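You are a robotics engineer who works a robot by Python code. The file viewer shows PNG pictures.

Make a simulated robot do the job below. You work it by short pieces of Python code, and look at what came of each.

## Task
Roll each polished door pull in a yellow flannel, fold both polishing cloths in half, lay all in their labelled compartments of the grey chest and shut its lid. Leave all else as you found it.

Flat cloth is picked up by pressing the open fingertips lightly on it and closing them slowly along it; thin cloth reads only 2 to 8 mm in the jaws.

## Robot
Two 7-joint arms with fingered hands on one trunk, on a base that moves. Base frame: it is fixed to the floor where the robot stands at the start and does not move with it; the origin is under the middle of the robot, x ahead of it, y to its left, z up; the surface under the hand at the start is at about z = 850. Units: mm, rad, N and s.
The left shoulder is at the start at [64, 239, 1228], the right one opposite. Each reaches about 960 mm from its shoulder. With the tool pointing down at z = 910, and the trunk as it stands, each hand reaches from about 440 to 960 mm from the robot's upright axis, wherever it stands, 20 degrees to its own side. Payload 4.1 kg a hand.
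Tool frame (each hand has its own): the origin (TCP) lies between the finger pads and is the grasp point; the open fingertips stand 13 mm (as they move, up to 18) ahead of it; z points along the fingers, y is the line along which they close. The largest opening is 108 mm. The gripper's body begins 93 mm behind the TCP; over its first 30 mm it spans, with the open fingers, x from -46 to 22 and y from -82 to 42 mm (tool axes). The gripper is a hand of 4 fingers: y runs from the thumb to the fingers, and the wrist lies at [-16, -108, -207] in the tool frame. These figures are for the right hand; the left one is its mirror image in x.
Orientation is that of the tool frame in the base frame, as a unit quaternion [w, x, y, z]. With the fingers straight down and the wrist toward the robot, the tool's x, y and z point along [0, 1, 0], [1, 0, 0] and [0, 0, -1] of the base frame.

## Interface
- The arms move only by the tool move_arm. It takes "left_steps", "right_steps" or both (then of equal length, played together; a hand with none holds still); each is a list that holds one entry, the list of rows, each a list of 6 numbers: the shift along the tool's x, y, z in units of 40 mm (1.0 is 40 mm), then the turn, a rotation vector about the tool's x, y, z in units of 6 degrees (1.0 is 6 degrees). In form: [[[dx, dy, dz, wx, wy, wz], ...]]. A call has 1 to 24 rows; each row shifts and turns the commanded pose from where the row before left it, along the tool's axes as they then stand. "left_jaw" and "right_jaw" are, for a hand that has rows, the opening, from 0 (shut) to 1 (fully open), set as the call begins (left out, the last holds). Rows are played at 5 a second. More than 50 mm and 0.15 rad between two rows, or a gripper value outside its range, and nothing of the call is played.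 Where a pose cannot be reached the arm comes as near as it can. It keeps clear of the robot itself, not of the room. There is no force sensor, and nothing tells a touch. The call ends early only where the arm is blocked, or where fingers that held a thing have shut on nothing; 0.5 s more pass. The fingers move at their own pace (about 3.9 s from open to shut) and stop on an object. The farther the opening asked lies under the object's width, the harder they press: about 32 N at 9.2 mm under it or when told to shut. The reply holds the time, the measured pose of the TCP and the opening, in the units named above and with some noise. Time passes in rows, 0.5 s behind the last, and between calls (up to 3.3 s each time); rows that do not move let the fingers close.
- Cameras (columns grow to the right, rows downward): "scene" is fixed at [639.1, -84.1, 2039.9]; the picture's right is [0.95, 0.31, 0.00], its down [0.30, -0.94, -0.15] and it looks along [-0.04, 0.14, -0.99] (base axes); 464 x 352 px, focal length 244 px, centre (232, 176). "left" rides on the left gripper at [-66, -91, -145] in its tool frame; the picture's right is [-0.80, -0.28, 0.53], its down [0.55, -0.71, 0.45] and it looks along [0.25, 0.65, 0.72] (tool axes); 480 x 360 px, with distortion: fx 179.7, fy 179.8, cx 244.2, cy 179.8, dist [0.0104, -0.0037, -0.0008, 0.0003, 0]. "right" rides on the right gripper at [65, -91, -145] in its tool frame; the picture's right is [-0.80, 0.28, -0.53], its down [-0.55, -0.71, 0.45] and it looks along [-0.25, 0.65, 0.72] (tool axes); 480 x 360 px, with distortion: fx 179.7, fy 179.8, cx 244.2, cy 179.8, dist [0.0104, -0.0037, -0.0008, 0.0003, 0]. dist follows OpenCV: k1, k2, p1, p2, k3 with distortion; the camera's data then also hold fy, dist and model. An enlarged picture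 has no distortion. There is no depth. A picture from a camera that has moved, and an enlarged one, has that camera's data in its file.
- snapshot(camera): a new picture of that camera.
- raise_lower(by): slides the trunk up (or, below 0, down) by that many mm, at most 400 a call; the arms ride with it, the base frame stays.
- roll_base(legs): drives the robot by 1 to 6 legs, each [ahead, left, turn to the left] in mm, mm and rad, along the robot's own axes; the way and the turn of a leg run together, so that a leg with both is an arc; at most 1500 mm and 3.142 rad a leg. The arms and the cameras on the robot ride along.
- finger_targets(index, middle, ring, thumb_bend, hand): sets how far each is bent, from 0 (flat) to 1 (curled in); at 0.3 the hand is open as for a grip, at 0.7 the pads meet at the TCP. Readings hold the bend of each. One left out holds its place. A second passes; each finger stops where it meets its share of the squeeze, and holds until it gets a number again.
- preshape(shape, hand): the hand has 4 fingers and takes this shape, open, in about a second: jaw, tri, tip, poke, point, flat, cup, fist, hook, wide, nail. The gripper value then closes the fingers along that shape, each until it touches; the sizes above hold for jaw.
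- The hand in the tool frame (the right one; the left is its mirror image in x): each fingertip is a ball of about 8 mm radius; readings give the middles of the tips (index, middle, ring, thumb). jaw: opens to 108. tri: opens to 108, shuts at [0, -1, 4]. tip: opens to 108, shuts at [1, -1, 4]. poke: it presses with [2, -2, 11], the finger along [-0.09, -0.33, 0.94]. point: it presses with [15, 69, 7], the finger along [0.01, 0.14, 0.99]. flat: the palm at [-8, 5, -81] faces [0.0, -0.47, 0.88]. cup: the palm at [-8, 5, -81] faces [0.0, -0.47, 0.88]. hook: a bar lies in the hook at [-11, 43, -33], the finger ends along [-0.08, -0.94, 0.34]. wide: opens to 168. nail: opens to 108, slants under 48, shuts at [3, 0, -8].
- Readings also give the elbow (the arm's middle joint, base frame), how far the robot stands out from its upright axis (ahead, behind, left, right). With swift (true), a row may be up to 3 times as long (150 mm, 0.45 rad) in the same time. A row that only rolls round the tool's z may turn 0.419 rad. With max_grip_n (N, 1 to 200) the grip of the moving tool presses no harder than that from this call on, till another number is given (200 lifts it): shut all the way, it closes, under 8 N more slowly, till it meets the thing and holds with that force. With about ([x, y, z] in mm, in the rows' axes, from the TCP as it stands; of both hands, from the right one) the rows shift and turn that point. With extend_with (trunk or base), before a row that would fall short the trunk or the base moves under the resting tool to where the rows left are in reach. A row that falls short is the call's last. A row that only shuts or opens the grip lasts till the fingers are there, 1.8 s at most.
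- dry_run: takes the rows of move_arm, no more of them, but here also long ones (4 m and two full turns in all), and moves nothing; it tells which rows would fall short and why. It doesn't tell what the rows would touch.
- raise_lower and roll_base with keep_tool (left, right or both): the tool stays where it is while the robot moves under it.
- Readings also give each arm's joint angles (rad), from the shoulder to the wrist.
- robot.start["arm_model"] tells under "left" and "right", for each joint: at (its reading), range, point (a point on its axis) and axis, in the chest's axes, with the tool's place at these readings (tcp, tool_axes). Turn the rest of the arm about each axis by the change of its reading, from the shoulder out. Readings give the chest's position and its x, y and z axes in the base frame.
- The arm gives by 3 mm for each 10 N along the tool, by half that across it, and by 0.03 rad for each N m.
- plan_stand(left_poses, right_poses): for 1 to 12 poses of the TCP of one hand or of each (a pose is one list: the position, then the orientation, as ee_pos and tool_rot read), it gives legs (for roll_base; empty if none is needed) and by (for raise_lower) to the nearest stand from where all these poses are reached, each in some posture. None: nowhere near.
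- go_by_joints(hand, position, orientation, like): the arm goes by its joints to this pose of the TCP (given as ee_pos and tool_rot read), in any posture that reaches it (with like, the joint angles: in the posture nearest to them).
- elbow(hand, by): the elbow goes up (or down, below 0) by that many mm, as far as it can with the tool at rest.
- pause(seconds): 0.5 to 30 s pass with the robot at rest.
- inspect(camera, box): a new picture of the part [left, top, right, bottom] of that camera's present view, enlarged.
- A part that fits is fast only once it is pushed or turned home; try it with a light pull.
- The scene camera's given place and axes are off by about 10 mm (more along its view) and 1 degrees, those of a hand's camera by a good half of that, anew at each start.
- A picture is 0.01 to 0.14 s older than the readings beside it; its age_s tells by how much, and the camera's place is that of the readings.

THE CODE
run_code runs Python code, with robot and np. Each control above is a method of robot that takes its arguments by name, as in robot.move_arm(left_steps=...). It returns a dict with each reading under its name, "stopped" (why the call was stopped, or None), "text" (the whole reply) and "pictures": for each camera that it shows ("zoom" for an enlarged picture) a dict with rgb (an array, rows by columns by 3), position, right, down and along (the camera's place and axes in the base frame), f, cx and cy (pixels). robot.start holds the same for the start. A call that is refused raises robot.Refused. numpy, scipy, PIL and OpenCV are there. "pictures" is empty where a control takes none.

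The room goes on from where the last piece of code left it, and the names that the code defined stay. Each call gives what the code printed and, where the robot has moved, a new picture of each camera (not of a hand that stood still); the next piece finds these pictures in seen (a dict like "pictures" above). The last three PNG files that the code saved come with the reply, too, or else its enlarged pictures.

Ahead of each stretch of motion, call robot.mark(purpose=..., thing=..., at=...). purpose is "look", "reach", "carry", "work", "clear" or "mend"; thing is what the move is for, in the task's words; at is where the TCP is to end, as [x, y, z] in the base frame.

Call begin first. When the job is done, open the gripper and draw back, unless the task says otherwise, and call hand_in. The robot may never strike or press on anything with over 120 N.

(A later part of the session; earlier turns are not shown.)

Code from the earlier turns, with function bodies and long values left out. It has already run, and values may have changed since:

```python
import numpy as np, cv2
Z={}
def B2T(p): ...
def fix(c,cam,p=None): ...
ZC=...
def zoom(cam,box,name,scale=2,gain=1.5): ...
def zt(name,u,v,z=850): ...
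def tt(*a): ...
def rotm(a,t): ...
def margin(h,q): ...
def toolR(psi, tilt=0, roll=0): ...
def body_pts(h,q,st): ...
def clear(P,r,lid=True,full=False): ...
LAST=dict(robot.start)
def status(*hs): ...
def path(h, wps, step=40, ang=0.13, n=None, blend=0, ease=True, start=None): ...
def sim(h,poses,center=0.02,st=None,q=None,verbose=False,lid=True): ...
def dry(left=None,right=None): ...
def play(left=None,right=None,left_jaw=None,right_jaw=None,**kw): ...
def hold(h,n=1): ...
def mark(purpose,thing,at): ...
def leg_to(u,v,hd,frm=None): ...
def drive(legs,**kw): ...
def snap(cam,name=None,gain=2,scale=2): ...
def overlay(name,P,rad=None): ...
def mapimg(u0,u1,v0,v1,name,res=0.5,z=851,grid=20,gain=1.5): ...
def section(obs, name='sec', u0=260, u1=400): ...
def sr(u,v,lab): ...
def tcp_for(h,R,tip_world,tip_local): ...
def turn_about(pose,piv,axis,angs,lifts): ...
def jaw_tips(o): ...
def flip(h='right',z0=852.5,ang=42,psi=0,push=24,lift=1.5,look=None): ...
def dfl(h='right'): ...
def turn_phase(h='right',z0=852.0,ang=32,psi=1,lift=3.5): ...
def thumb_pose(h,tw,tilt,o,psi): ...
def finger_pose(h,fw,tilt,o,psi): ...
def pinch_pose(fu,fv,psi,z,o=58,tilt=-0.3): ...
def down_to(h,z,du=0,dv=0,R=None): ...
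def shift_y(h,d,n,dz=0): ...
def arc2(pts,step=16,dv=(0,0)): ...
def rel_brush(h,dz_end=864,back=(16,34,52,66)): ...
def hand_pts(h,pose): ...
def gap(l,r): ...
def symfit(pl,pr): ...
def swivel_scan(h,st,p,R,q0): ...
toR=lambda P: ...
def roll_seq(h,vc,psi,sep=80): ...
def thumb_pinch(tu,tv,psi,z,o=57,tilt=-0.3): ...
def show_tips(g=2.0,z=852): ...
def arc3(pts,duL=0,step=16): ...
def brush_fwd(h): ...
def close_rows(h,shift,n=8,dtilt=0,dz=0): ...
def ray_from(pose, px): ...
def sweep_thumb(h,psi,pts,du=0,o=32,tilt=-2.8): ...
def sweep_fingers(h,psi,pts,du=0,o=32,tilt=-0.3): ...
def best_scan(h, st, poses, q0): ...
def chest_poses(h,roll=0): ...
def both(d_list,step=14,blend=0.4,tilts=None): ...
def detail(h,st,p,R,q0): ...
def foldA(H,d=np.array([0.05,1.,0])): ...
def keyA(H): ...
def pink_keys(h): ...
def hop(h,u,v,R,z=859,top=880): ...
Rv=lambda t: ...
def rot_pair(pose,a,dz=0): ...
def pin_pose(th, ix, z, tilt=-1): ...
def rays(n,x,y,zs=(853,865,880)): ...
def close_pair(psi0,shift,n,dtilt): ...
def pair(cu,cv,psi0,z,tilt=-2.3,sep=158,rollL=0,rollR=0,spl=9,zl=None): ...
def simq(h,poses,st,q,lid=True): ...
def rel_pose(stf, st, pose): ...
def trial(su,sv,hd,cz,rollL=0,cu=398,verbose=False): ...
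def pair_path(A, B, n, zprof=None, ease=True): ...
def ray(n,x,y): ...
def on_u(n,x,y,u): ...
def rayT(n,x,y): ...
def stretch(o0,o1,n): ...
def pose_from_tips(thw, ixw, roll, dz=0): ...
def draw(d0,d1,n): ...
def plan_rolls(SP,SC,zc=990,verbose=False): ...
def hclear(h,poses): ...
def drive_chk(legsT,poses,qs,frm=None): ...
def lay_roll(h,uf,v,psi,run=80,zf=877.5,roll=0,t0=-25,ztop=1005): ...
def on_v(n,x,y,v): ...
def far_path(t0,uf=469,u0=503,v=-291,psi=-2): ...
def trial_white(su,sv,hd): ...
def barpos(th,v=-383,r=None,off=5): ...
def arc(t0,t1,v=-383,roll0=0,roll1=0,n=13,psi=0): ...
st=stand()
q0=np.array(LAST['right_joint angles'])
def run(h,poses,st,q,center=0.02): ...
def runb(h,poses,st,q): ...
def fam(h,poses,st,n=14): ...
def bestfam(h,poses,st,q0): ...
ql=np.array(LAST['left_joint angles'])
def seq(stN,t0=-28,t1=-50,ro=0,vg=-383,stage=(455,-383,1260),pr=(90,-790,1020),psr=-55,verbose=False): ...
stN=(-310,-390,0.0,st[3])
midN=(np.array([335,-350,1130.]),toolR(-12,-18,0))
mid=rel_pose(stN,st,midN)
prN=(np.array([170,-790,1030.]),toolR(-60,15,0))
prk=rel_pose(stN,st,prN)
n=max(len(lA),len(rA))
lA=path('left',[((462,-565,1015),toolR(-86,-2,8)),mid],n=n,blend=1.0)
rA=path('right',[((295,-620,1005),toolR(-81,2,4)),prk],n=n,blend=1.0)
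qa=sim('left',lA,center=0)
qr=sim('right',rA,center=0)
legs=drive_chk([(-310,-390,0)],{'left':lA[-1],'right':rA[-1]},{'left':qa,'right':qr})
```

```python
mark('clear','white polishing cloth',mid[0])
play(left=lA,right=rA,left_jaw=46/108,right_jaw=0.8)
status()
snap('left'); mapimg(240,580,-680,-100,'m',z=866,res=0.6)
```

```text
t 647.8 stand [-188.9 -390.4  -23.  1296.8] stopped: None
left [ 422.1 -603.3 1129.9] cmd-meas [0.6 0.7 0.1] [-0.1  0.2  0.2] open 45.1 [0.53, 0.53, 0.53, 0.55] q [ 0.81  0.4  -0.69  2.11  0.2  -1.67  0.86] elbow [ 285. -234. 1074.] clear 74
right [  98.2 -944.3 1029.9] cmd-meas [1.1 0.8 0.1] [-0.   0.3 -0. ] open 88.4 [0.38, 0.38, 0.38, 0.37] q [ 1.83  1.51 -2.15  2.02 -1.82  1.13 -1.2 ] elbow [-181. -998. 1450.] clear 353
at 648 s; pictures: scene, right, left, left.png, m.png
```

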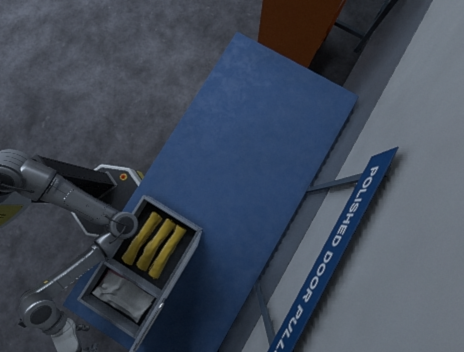

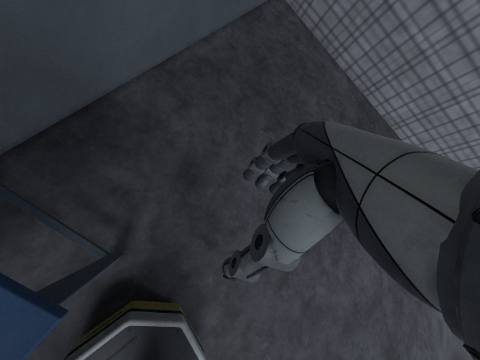

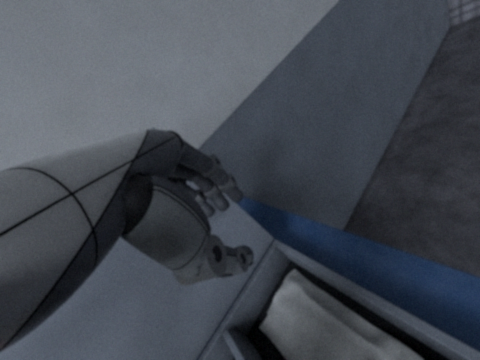

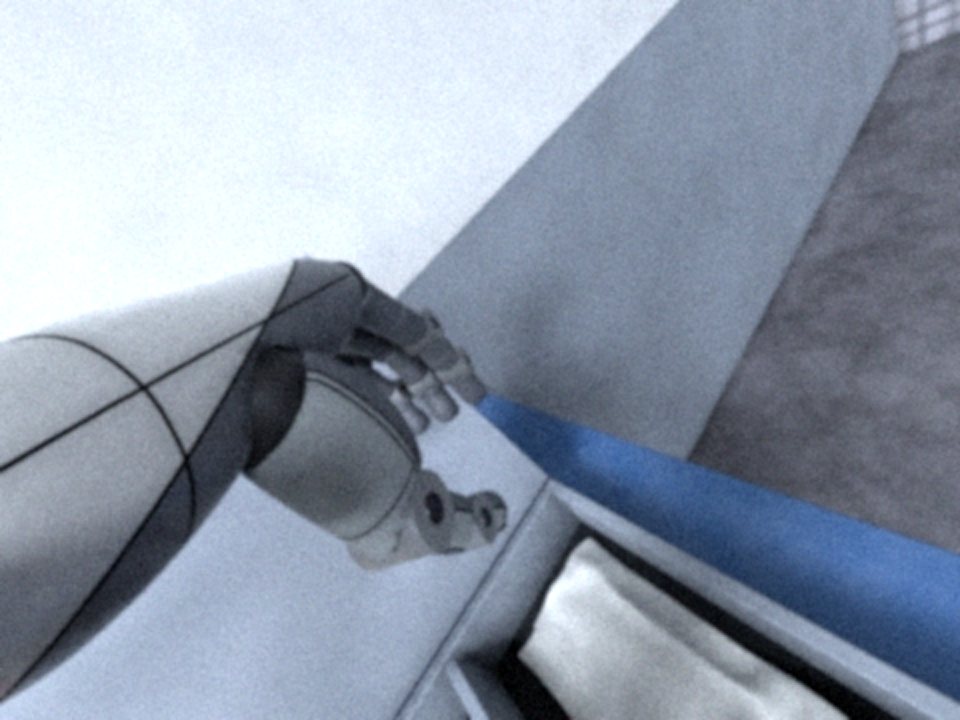

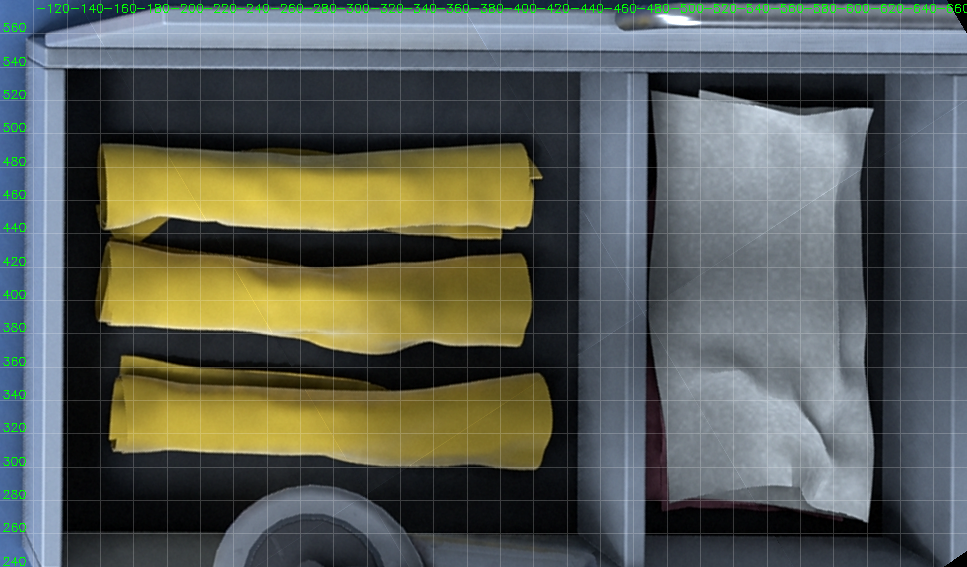

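```python
mark('reach','lid of the grey chest',midN[0])
drive([leg_to(-310,-390,0)])
status()
snap('left')
```

```text
t 650.0 stand [-3.0470e+02 -3.9540e+02  9.0000e-01  1.2968e+03] stopped: None
left [ 340.7 -342.1 1129.5] cmd-meas [0. 0. 0.] [0. 0. 0.] open 45.1 [0.53, 0.53, 0.53, 0.55] q [ 0.81  0.4  -0.69  2.11  0.2  -1.67  0.86] elbow [  65.  -60. 1074.] clear 178
right [ 182.2 -785.6 1029. ] cmd-meas [0. 0. 0.] [0. 0. 0.] open 88.4 [0.38, 0.38, 0.38, 0.37] q [ 1.83  1.51 -2.15  2.02 -1.82  1.12 -1.2 ] elbow [ -51. -947. 1449.] clear 261
at 650 s; pictures: scene, right, left, left.png
```

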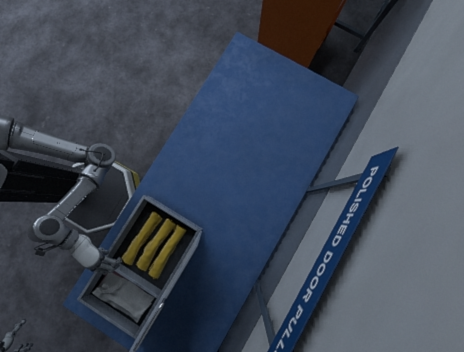

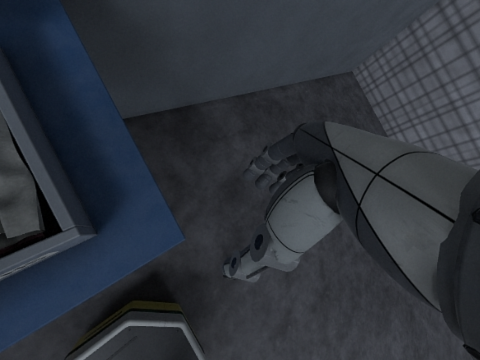

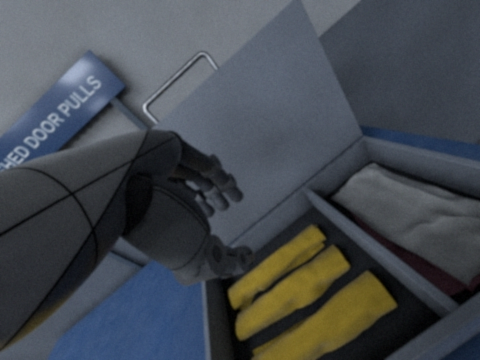

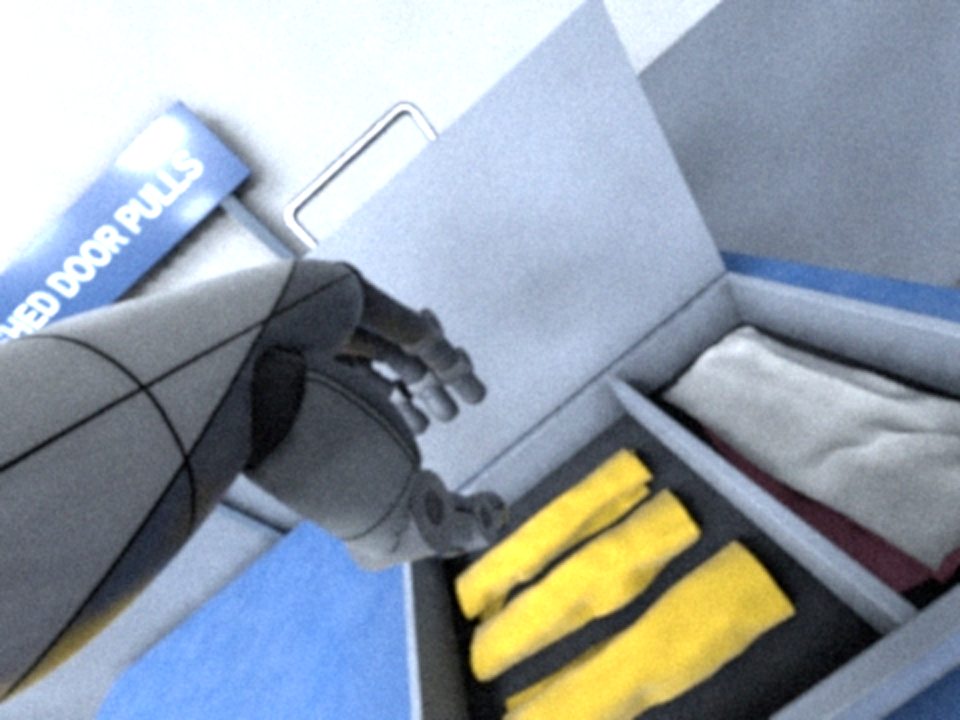

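```python
zoom('left',(125,35,245,135),'a',gain=1.2); zoom('left',(280,0,400,200),'b',gain=1.6); zoom('scene',(125,285,195,352),'c',gain=1.6)
```

```text
at 650 s; pictures: a.png, b.png, c.png
```

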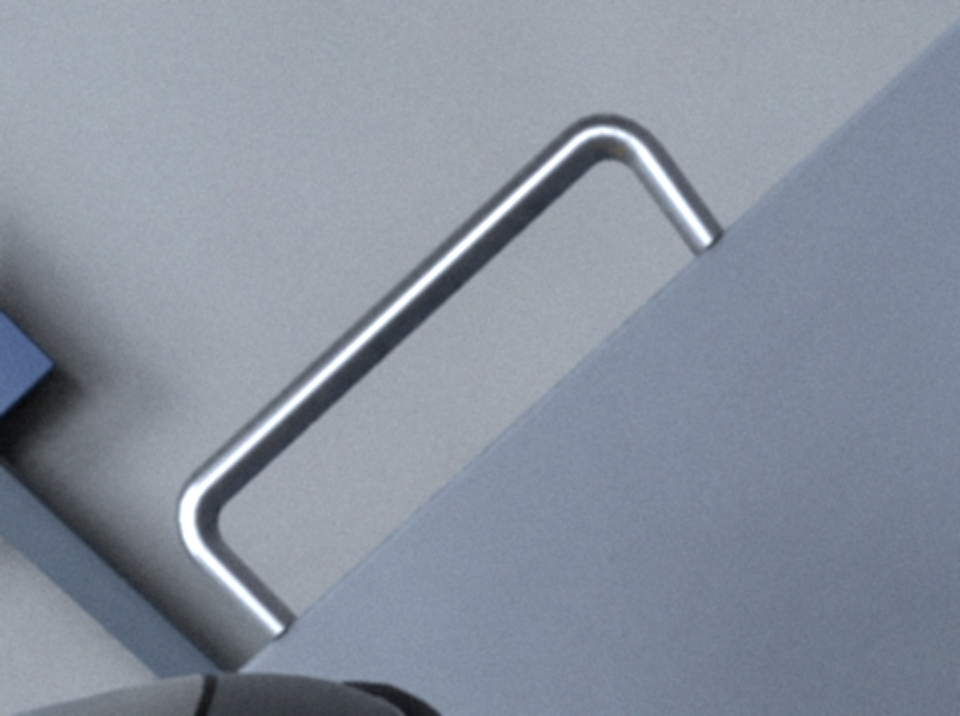

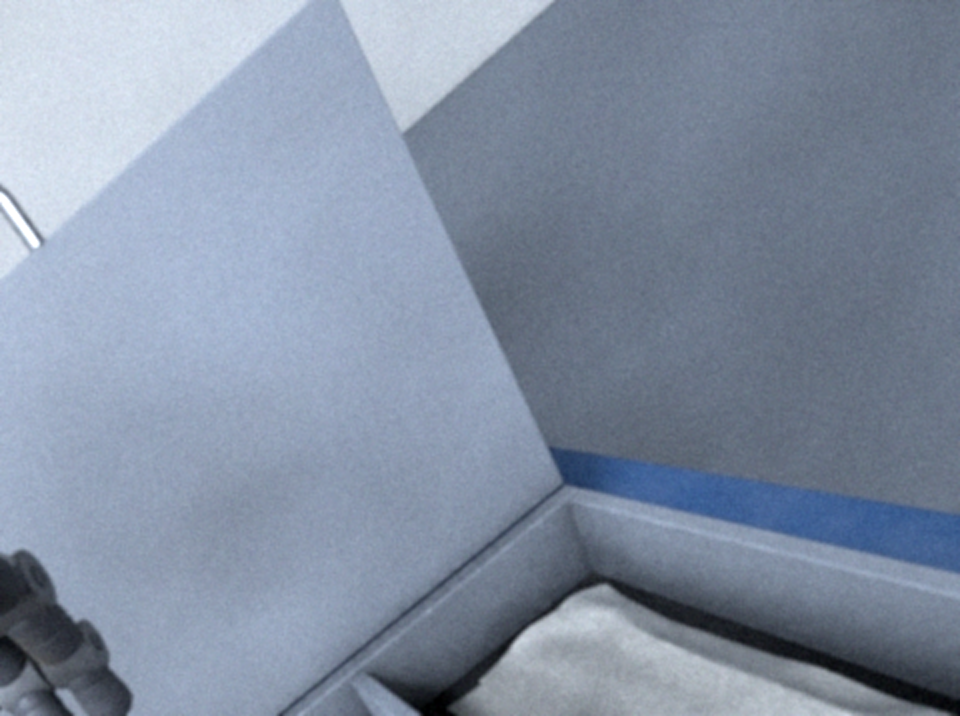

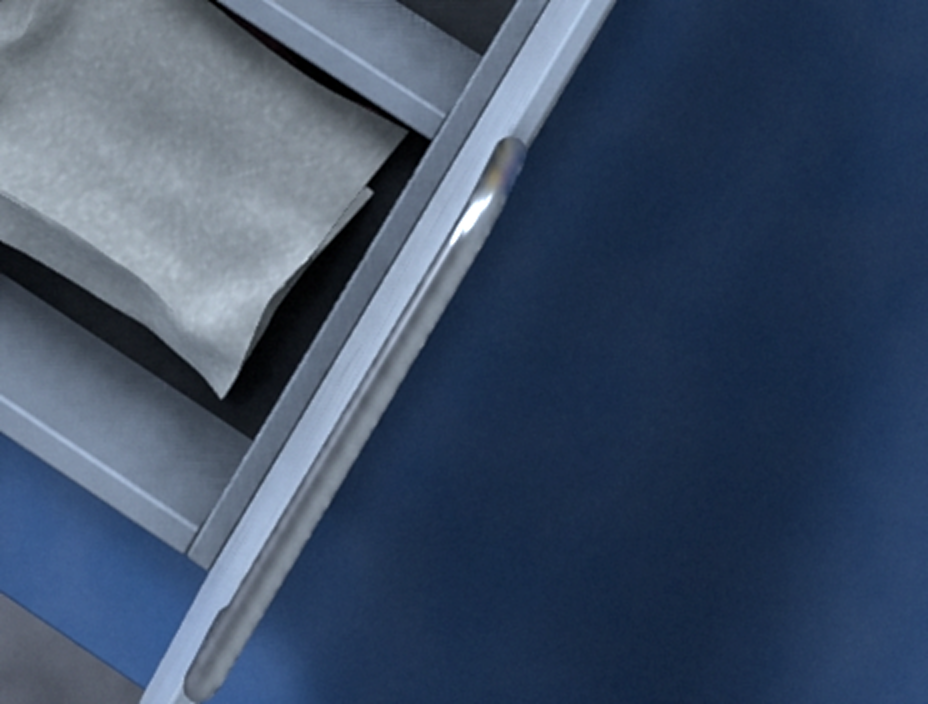

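```python
def plane(n,p1,p2):
    o1,d1=rayT(n,*p1); o2,d2=rayT(n,*p2); cam=B2T(fix(Z[n],ZC[n])['position'])
    nn=np.cross(d1,d2); nn/=np.linalg.norm(nn); return nn,nn@cam
def line_at(pl1,pl2,v):
    A=np.array([pl1[0],pl2[0],[0,1,0]]); return np.linalg.solve(A,[pl1[1],pl2[1],v])
pa=plane('a',(240,458),(560,166)); pc=plane('c',(455,262),(245,622))
for v in (-320,-383,-440): print('bar',line_at(pa,pc,v).round(1))
pe=plane('a',(300,618),(940,35)); 
def on_u(n,px,u):
    o,d=rayT(n,*px); return o+d*(u-o[0])/d[0]
for px in [(283,628),(708,244),(400,312),(388,298),(412,326),(500,438)]:
    print(px,on_u('a',px,601).round(1),on_u('a',px,595).round(1))
print('post L',tt(('a',283,628),('c',512,150)))
print('hinge corner R',tt(('b',566,486),('c',205,568)),on_u('b',(566,486),555).round(1), zt('c',205,568,923), zt('c',188,553,923))
print('divider top',tt(('b',360,675),('c',436,130)))
```

```text
bar [ 597.  -320.  1272.9]
bar [ 597.  -383.  1272.6]
bar [ 597.  -440.  1272.2]
(283, 628) [ 601.  -307.  1238.6] [ 595.  -308.2 1238.5]
(708, 244) [ 601.  -459.3 1238. ] [ 595.  -458.2 1237.9]
(400, 312) [ 601.  -386.2 1272.9] [ 595.  -386.2 1272.3]
(388, 298) [ 601.  -386.1 1276.8] [ 595.  -386.1 1276.2]
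(412, 326) [ 601.  -385.9 1269. ] [ 595.  -385.9 1268.5]
(500, 438) [ 601.  -385.  1237.2] [ 595.  -385.  1237.2]
post L (array([ 592.8, -307.4, 1238.1]), array([1., 1.]))
hinge corner R (array([ 550.9, -645.9,  925.5]), array([0.4, 0.4])) [ 555.  -648.6  921.7] [ 550.6 -648.   923. ] [ 541.6 -646.8  923. ]
divider top (array([ 541.1, -459.4,  920.5]), array([0.4, 0.4]))
at 650 s; pictures: none, as the robot has not moved
```

```python
zoom('left',(335,115,395,160),'a',gain=1.8); zoom('scene',(180,215,220,255),'b',gain=1.6); zoom('right',(40,190,130,270),'c',gain=2.2)
```

```text
at 650 s; pictures: a.png, b.png, c.png
```

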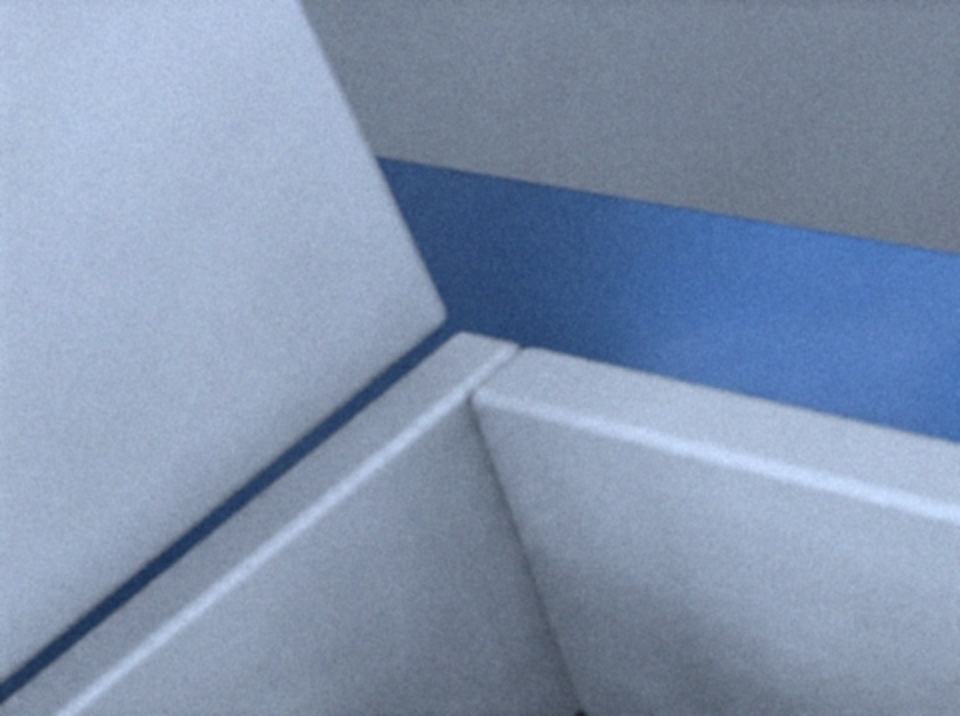

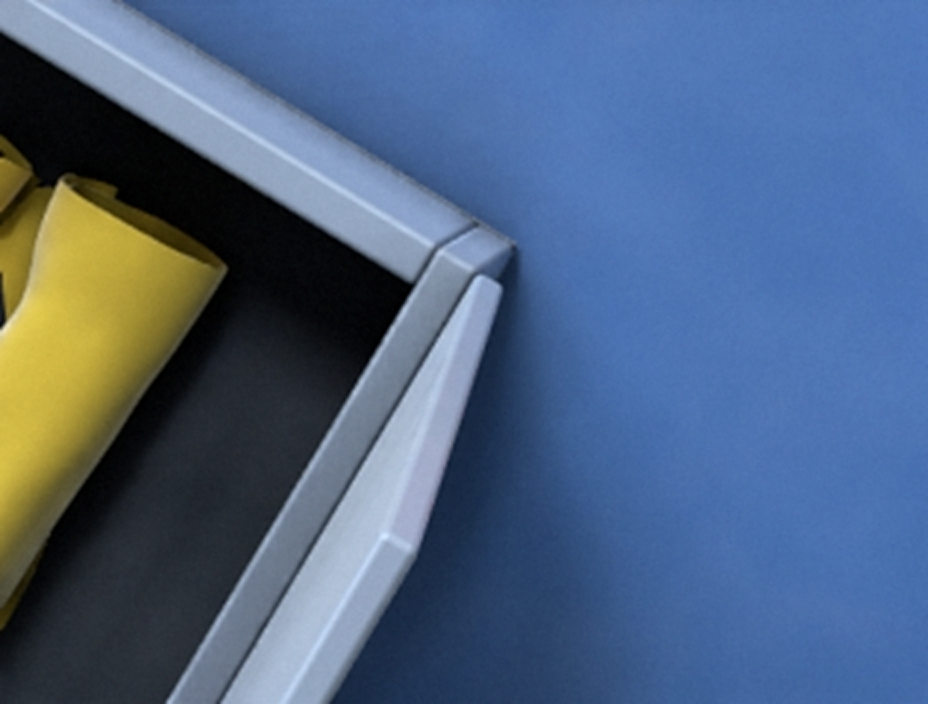

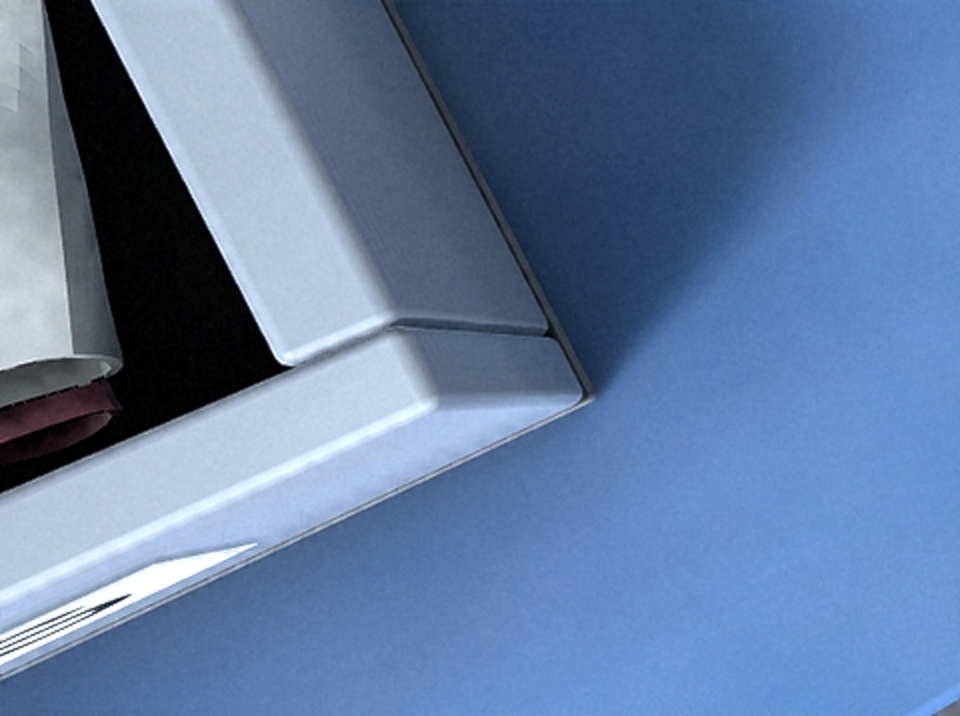

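```python
print('wall top inner/outer',zt('b',441,250,923),zt('b',472,268,923))
print('lid bottom',zt('b',477,277,926),zt('b',501,287,926))
print('lid top',zt('b',384,537,1238),zt('b',416,547,1238))
print('left cam wall',zt('a',460,333,923),zt('a',518,346,923),'lid corner',[on_u('a',(446,317),u).round(1) for u in (550,553,556,559)])
print('front',zt('c',436,404,923),zt('c',393,328,923),zt('c',596,399,851))
```

```text
wall top inner/outer [ 546.1 -118.4  923. ] [ 555.3 -118.3  923. ]
lid bottom [ 557.8 -119.1  926. ] [ 564.4 -118.1  926. ]
lid top [ 591.2 -118.8 1238. ] [ 597.2 -117.4 1238. ]
left cam wall [ 553.1 -647.1  923. ] [ 542.8 -647.   923. ] lid corner [array([ 550. , -643.6,  929.9]), array([ 553. , -645.8,  927.3]), array([ 556. , -648.1,  924.6]), array([ 559. , -650.3,  922. ])]
front [ 245.6 -644.6  923. ] [ 256.4 -644.4  923. ] [ 244.8 -645.3  851. ]
at 650 s; pictures: none, as the robot has not moved
```

```python
HG=np.array([555.5,0,925.]); BAR0=np.array([597,-383,1272.5]); TH0=96.3
def barpos(th,v=-383):
    Q=rotm([0,1,0],np.radians(th-TH0)); p=HG+Q@(BAR0*[1,0,1]-HG); p[1]=v; return p
print(barpos(TH0),barpos(90),barpos(45),barpos(0))
VG=-388
def lidpose(th,depth=10):
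    tl=-50+22*th/TH0; R=toolR(0,tl,0); return barpos(th,VG)+depth*R[:,2],R
g,Rg=lidpose(TH0)
lB=path('left',[((500,-382,1288),toolR(0,-28,0)),((566,VG,1302),Rg)],step=42,blend=0.8)
lB=path('left',[((490,-382,1282),toolR(-1,-27,0)),((568,VG,1303),Rg),(g-22*Rg[:,2],Rg)],step=36,blend=0.6)+path('left',[(g,Rg)],n=3,start=(g-22*Rg[:,2],Rg))
for p,R in lB:
    tipsT=[p+R@[x,y,z] for x,y,z in((-9,31,4),(28,31,0),(0,-31,3),(0,50,-25))]
    print(p.round(),[round(float(np.hypot(*(t-BAR0)[[0,2]]))) for t in tipsT],round(float(clear(np.array(tipsT),np.array([8,8,8,10])))))
qb=sim('left',lB,center=0,lid=False)
qc=sim('left',[lidpose(t) for t in np.linspace(TH0,0,25)],center=0,q=qb,lid=False)
dry(left=lB)
```

```text
[ 597.  -383.  1272.5] [ 558.61670655 -383.         1274.95540593] [ 310.24800369 -383.         1174.65968498] [ 205.54459407 -383.          928.11670655]
[ 352. -345. 1141.] [250, 244, 309, 226] 184
[ 375. -351. 1164.] [219, 213, 278, 197] 164
[ 397. -357. 1187.] [188, 183, 248, 168] 145
[ 420. -363. 1210.] [158, 154, 218, 142] 126
[ 442. -369. 1233.] [129, 127, 190, 119] 104
[ 465. -375. 1257.] [103, 103, 162, 102] 88
[ 489. -381. 1278.] [80, 82, 135, 90] 68
[ 518. -384. 1290.] [57, 60, 105, 77] 46
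[ 550. -387. 1298.] [40, 44, 74, 72] 33
[ 579. -388. 1294.] [34, 37, 44, 68] 27
[ 591. -388. 1283.] [32, 33, 32, 62] 19
[ 594. -388. 1278.] [31, 32, 31, 59] 16
[ 599. -388. 1269.] [32, 31, 32, 54] 11
[ 602. -388. 1264.] [34, 33, 34, 52] 8
left sim rows 14 err 0.001 min clear 172.0 min margin 0.35 q end [ 1.38  0.21 -0.69  0.98  0.2  -1.13  0.89]
left sim rows 25 err 0.0 min clear 141.0 min margin 0.32 q end [ 0.41  0.4  -1.38  1.8  -1.07 -1.43  1.66]
every row is in reach
left fingertips at the last pose, as now bent (base frame): [[526.0, -527.0, 1276.0], [531.0, -508.0, 1276.0], [533.0, -490.0, 1280.0], [475.0, -503.0, 1248.0]]
at 650 s; pictures: scene
```

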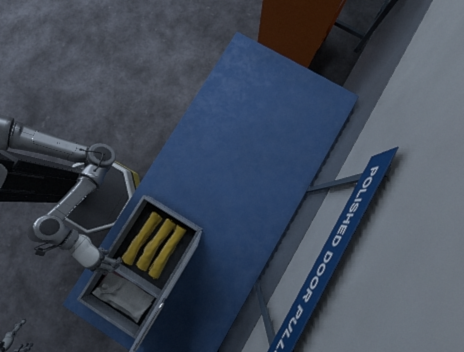

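```python
mark('reach','lid of the grey chest',g)
play(left=lB)
status('left')
snap('left',gain=1.4); zoom('left',(170,150,300,280),'a',gain=1.4); zoom('scene',(115,275,195,352),'c',gain=1.6)
overlay('a',[barpos(TH0,v) for v in (-420,-400,-380,-360)],rad=4)
```

```text
t 653.8 stand [-3.0380e+02 -3.9580e+02  9.0000e-01  1.2967e+03] stopped: None
left [ 601.8 -386.7 1264.7] cmd-meas [-0.1 -1.3 -1. ] [0.1 0.1 0.3] open 45.1 [0.53, 0.53, 0.53, 0.55] q [ 1.38  0.22 -0.69  1.01  0.2  -1.15  0.89] elbow [ 156. -188. 1251.] clear 135
at 654 s; pictures: scene, left, left.png, c.png, a.png
```

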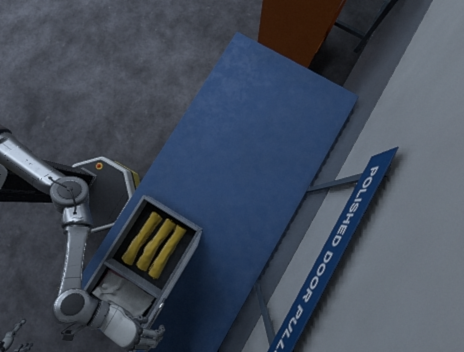

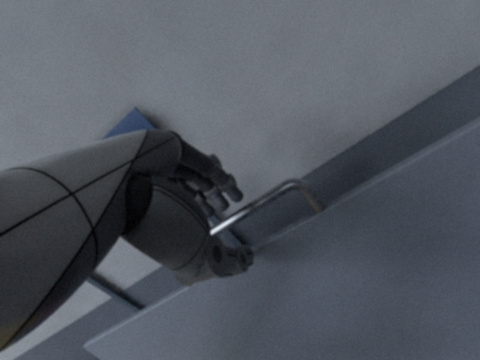

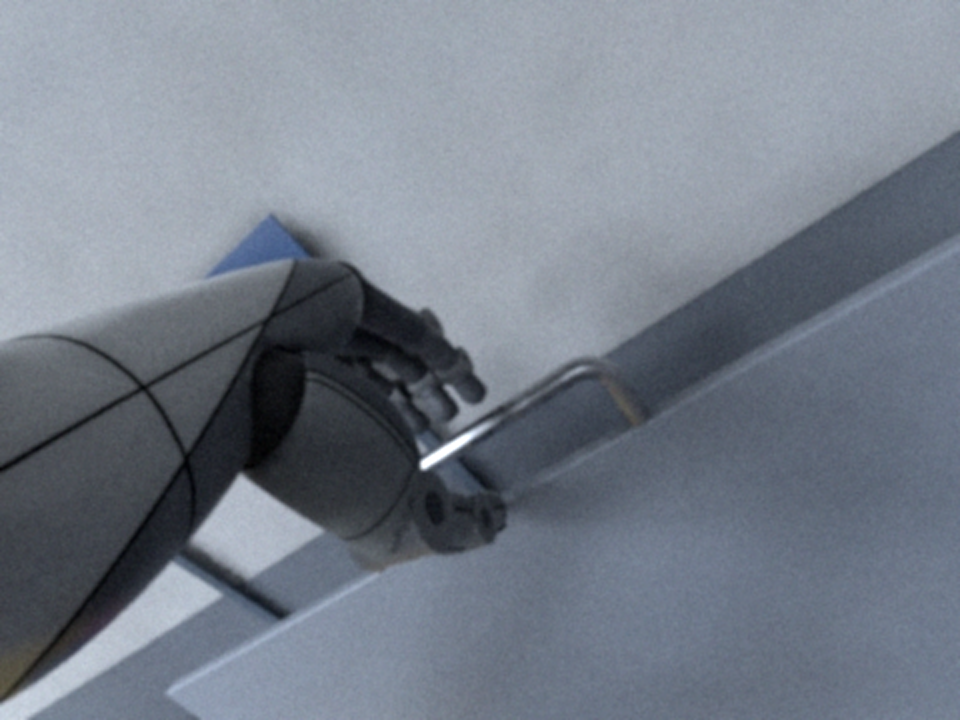

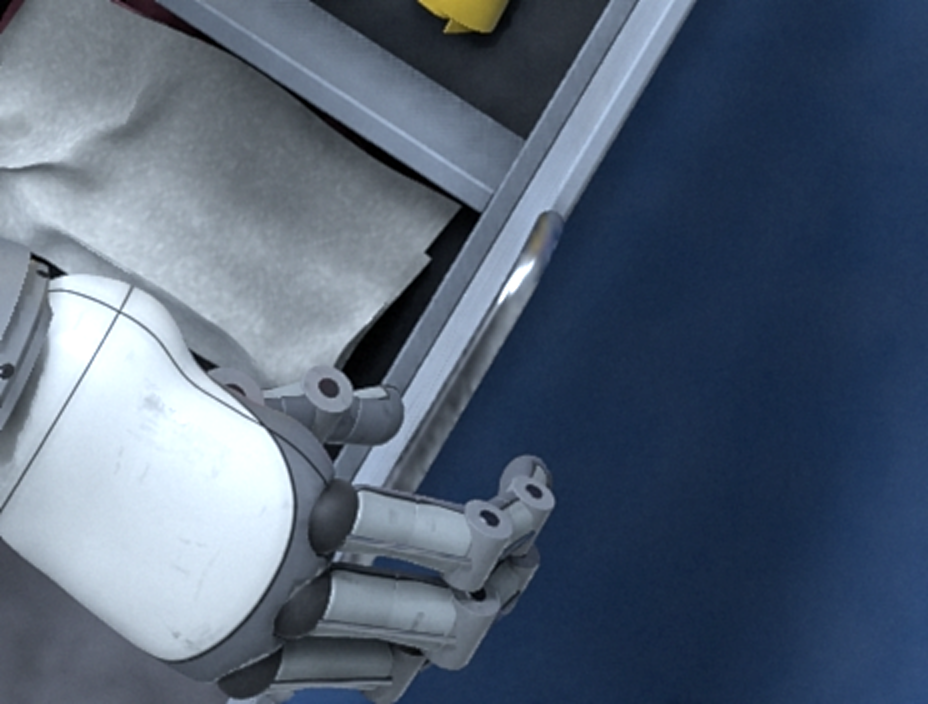

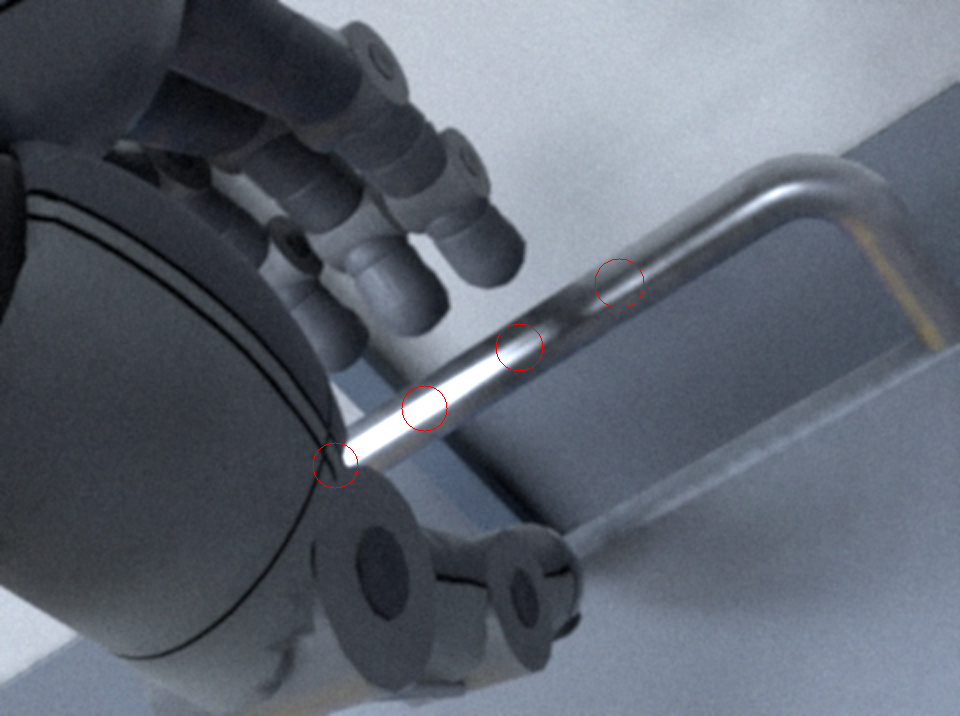

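```python
mark('reach','lid of the grey chest',g)
play(left=hold('left',1),left_jaw=0,max_grip_n=25)
status('left'); print(LAST['left_fingertips'])
zoom('left',(170,150,300,280),'a',gain=1.4); zoom('scene',(115,275,195,352),'c',gain=1.6)
overlay('a',[barpos(TH0,v) for v in (-420,-400,-380,-360)],rad=4)
```

```text
t 656.5 stand [-3.0320e+02 -3.9560e+02  9.0000e-01  1.2966e+03] stopped: None
left [ 602.  -386.1 1261.6] cmd-meas [-0.3 -1.9  2.1] [0.1 0.  0.3] open 0.0 [0.71, 0.72, 0.71, 0.69] q [ 1.37  0.22 -0.69  1.02  0.2  -1.15  0.89] elbow [ 156. -187. 1250.] clear 133
[[-8.7, 1.9, 4.2], [9.8, 0.8, 0.6], [28.5, 1.8, -1.0], [-1.4, -6.8, 1.8]]
at 657 s; pictures: scene, left, c.png, a.png
```

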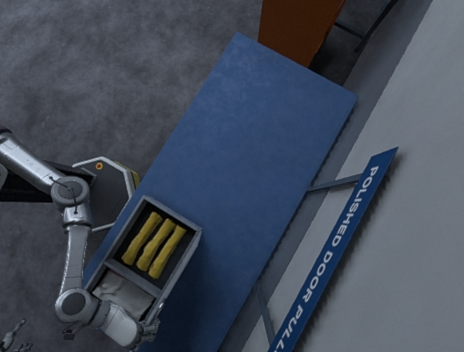

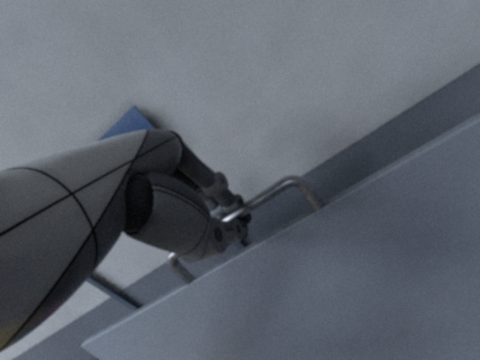

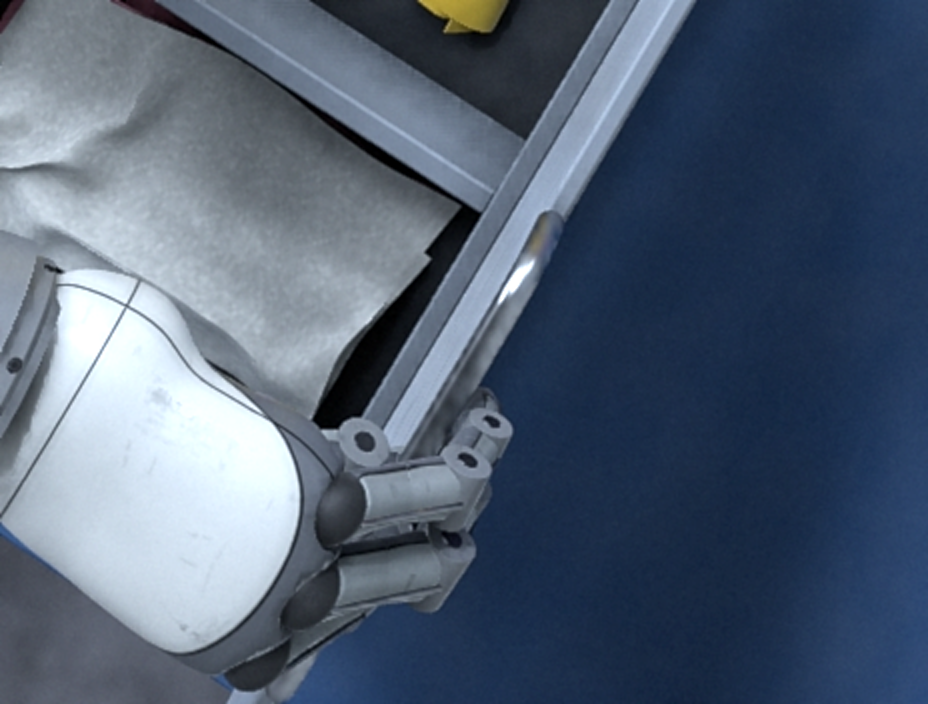

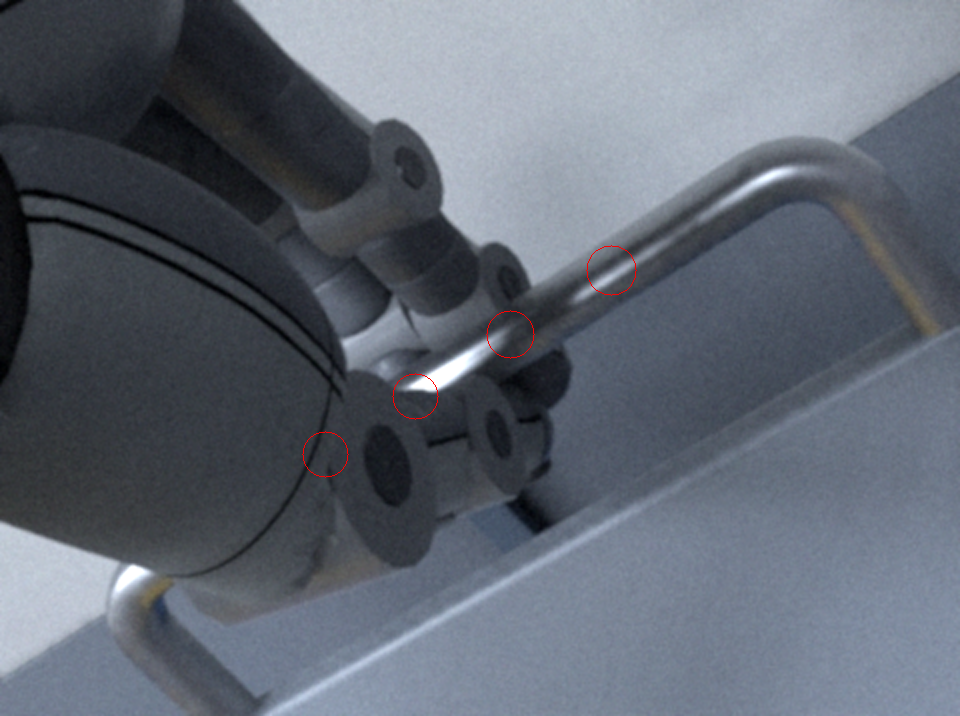

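```python
ths=TH0-np.cumsum([1.5,3]+[4.7]*10+[3,1.8]); print(ths[-1])
l=[lidpose(t,12) for t in ths]
mark('work','lid of the grey chest',lidpose(0,12)[0])
play(left=l)
status('left'); print(LAST['left_fingertips'])
zoom('left',(170,150,300,280),'a',gain=1.4); zoom('scene',(60,180,220,352),'c',gain=1.6)
overlay('a',[barpos(ths[-1],v) for v in (-420,-400,-380,-360)],rad=4); overlay('c',[barpos(ths[-1],v) for v in (-450,-320)],rad=4)
```

```text
39.99999999999999
t 659.8 stand [-3.035e+02 -3.948e+02  9.000e-01  1.297e+03] stopped: None
left [ 299.  -384.9 1142. ] cmd-meas [-1.7 -3.1  1.3] [ 0.2  0.2 -0.2] open 0.0 [0.71, 0.73, 0.72, 0.7] q [ 0.75  0.31 -1.    2.14 -0.48 -1.68  1.12] elbow [  43.  -94. 1039.] clear 166
[[-8.2, 1.6, 3.8], [10.8, -1.1, -0.3], [27.0, 0.6, -0.9], [-0.7, -8.2, 3.2]]
at 660 s; pictures: scene, left, a.png, c.png
```

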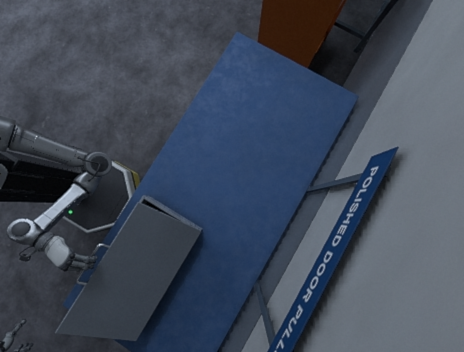

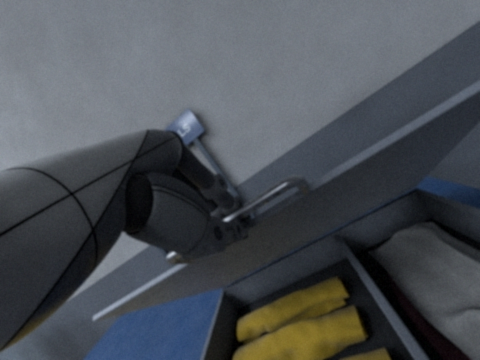

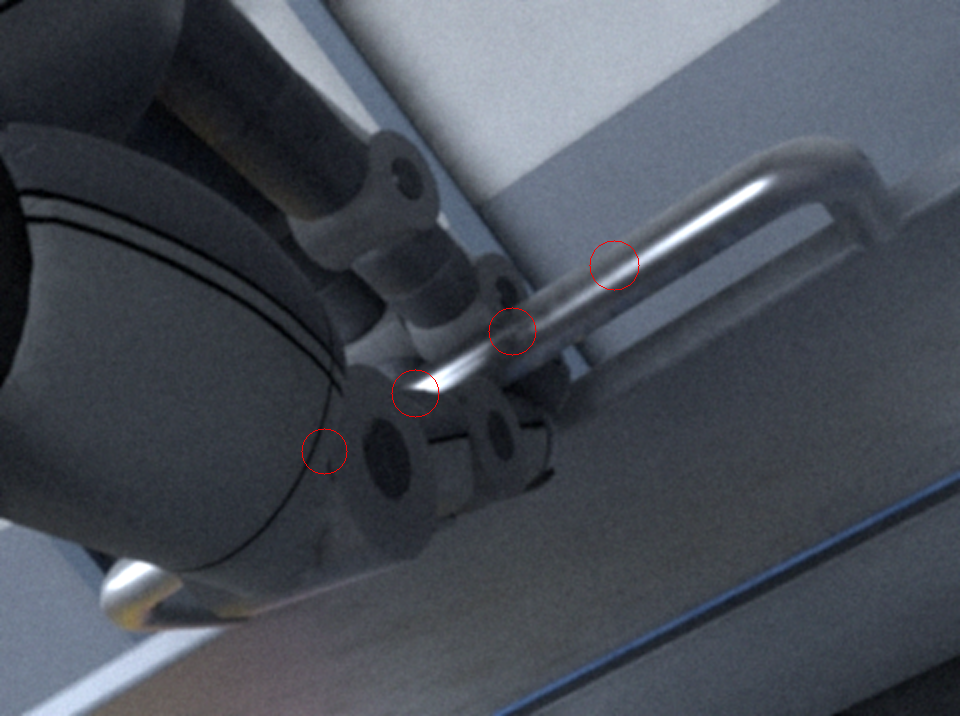

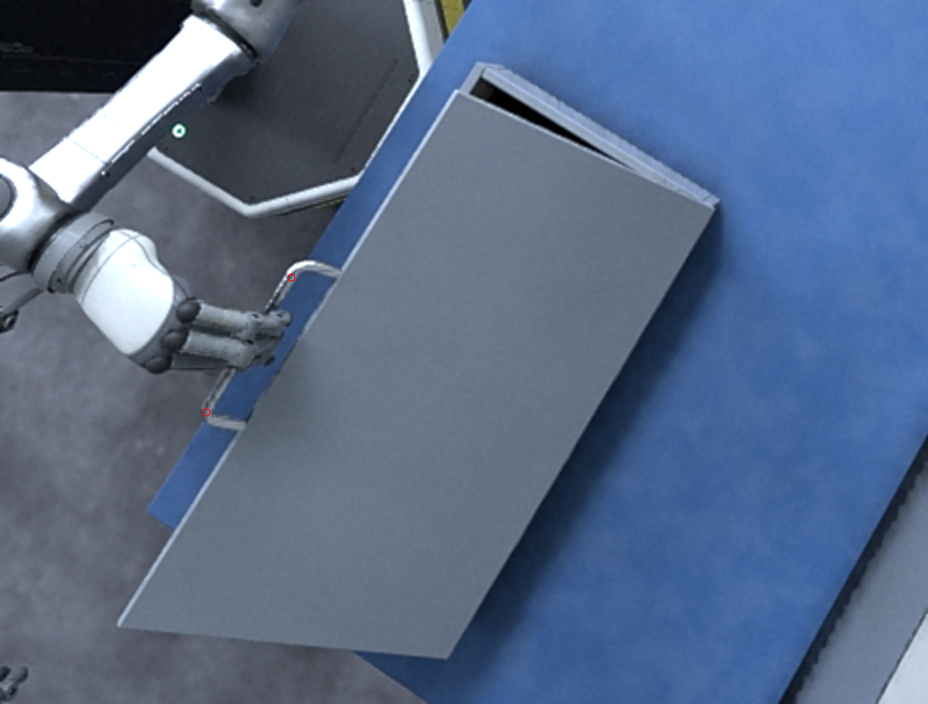

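```python
VG=-386
ths=40-np.cumsum([2,4,4.7,4.7,4.7,4.7,4.5,3.7,2.8,2,1.3,0.7,0.2]); print(ths.round(1))
l=[lidpose(t,12) for t in ths]
sim('left',l,center=0,lid=False)
mark('work','lid of the grey chest',l[-1][0])
play(left=l)
status('left'); print(LAST['left_fingertips'])
snap('left',gain=1.6); zoom('right',(0,150,130,290),'a',gain=2.2); zoom('scene',(60,180,220,352),'c',gain=1.6)
overlay('c',[barpos(0,v) for v in (-450,-320)],rad=4)
```

```text
[38.  34.  29.3 24.6 19.9 15.2 10.7  7.   4.2  2.2  0.9  0.2  0. ]
left sim rows 13 err 0.0 min clear 139.0 min margin 0.34 q end [ 0.4   0.4  -1.37  1.8  -1.07 -1.42  1.66]
t 662.6 stand [-3.0440e+02 -3.9510e+02  9.0000e-01  1.2966e+03] stopped: None
left [ 218.3 -384.1  923.3] cmd-meas [-3.5 -1.9 -2.9] [0.3 0.2 0.2] open 0.0 [0.71, 0.73, 0.72, 0.7] q [ 0.41  0.4  -1.37  1.81 -1.07 -1.42  1.67] elbow [-77. -39. 968.] clear 140
[[-8.2, 1.6, 3.8], [11.5, -1.0, 1.2], [27.6, -1.0, 0.1], [-0.8, -6.5, 2.4]]
at 663 s; pictures: scene, left, left.png, a.png, c.png
```

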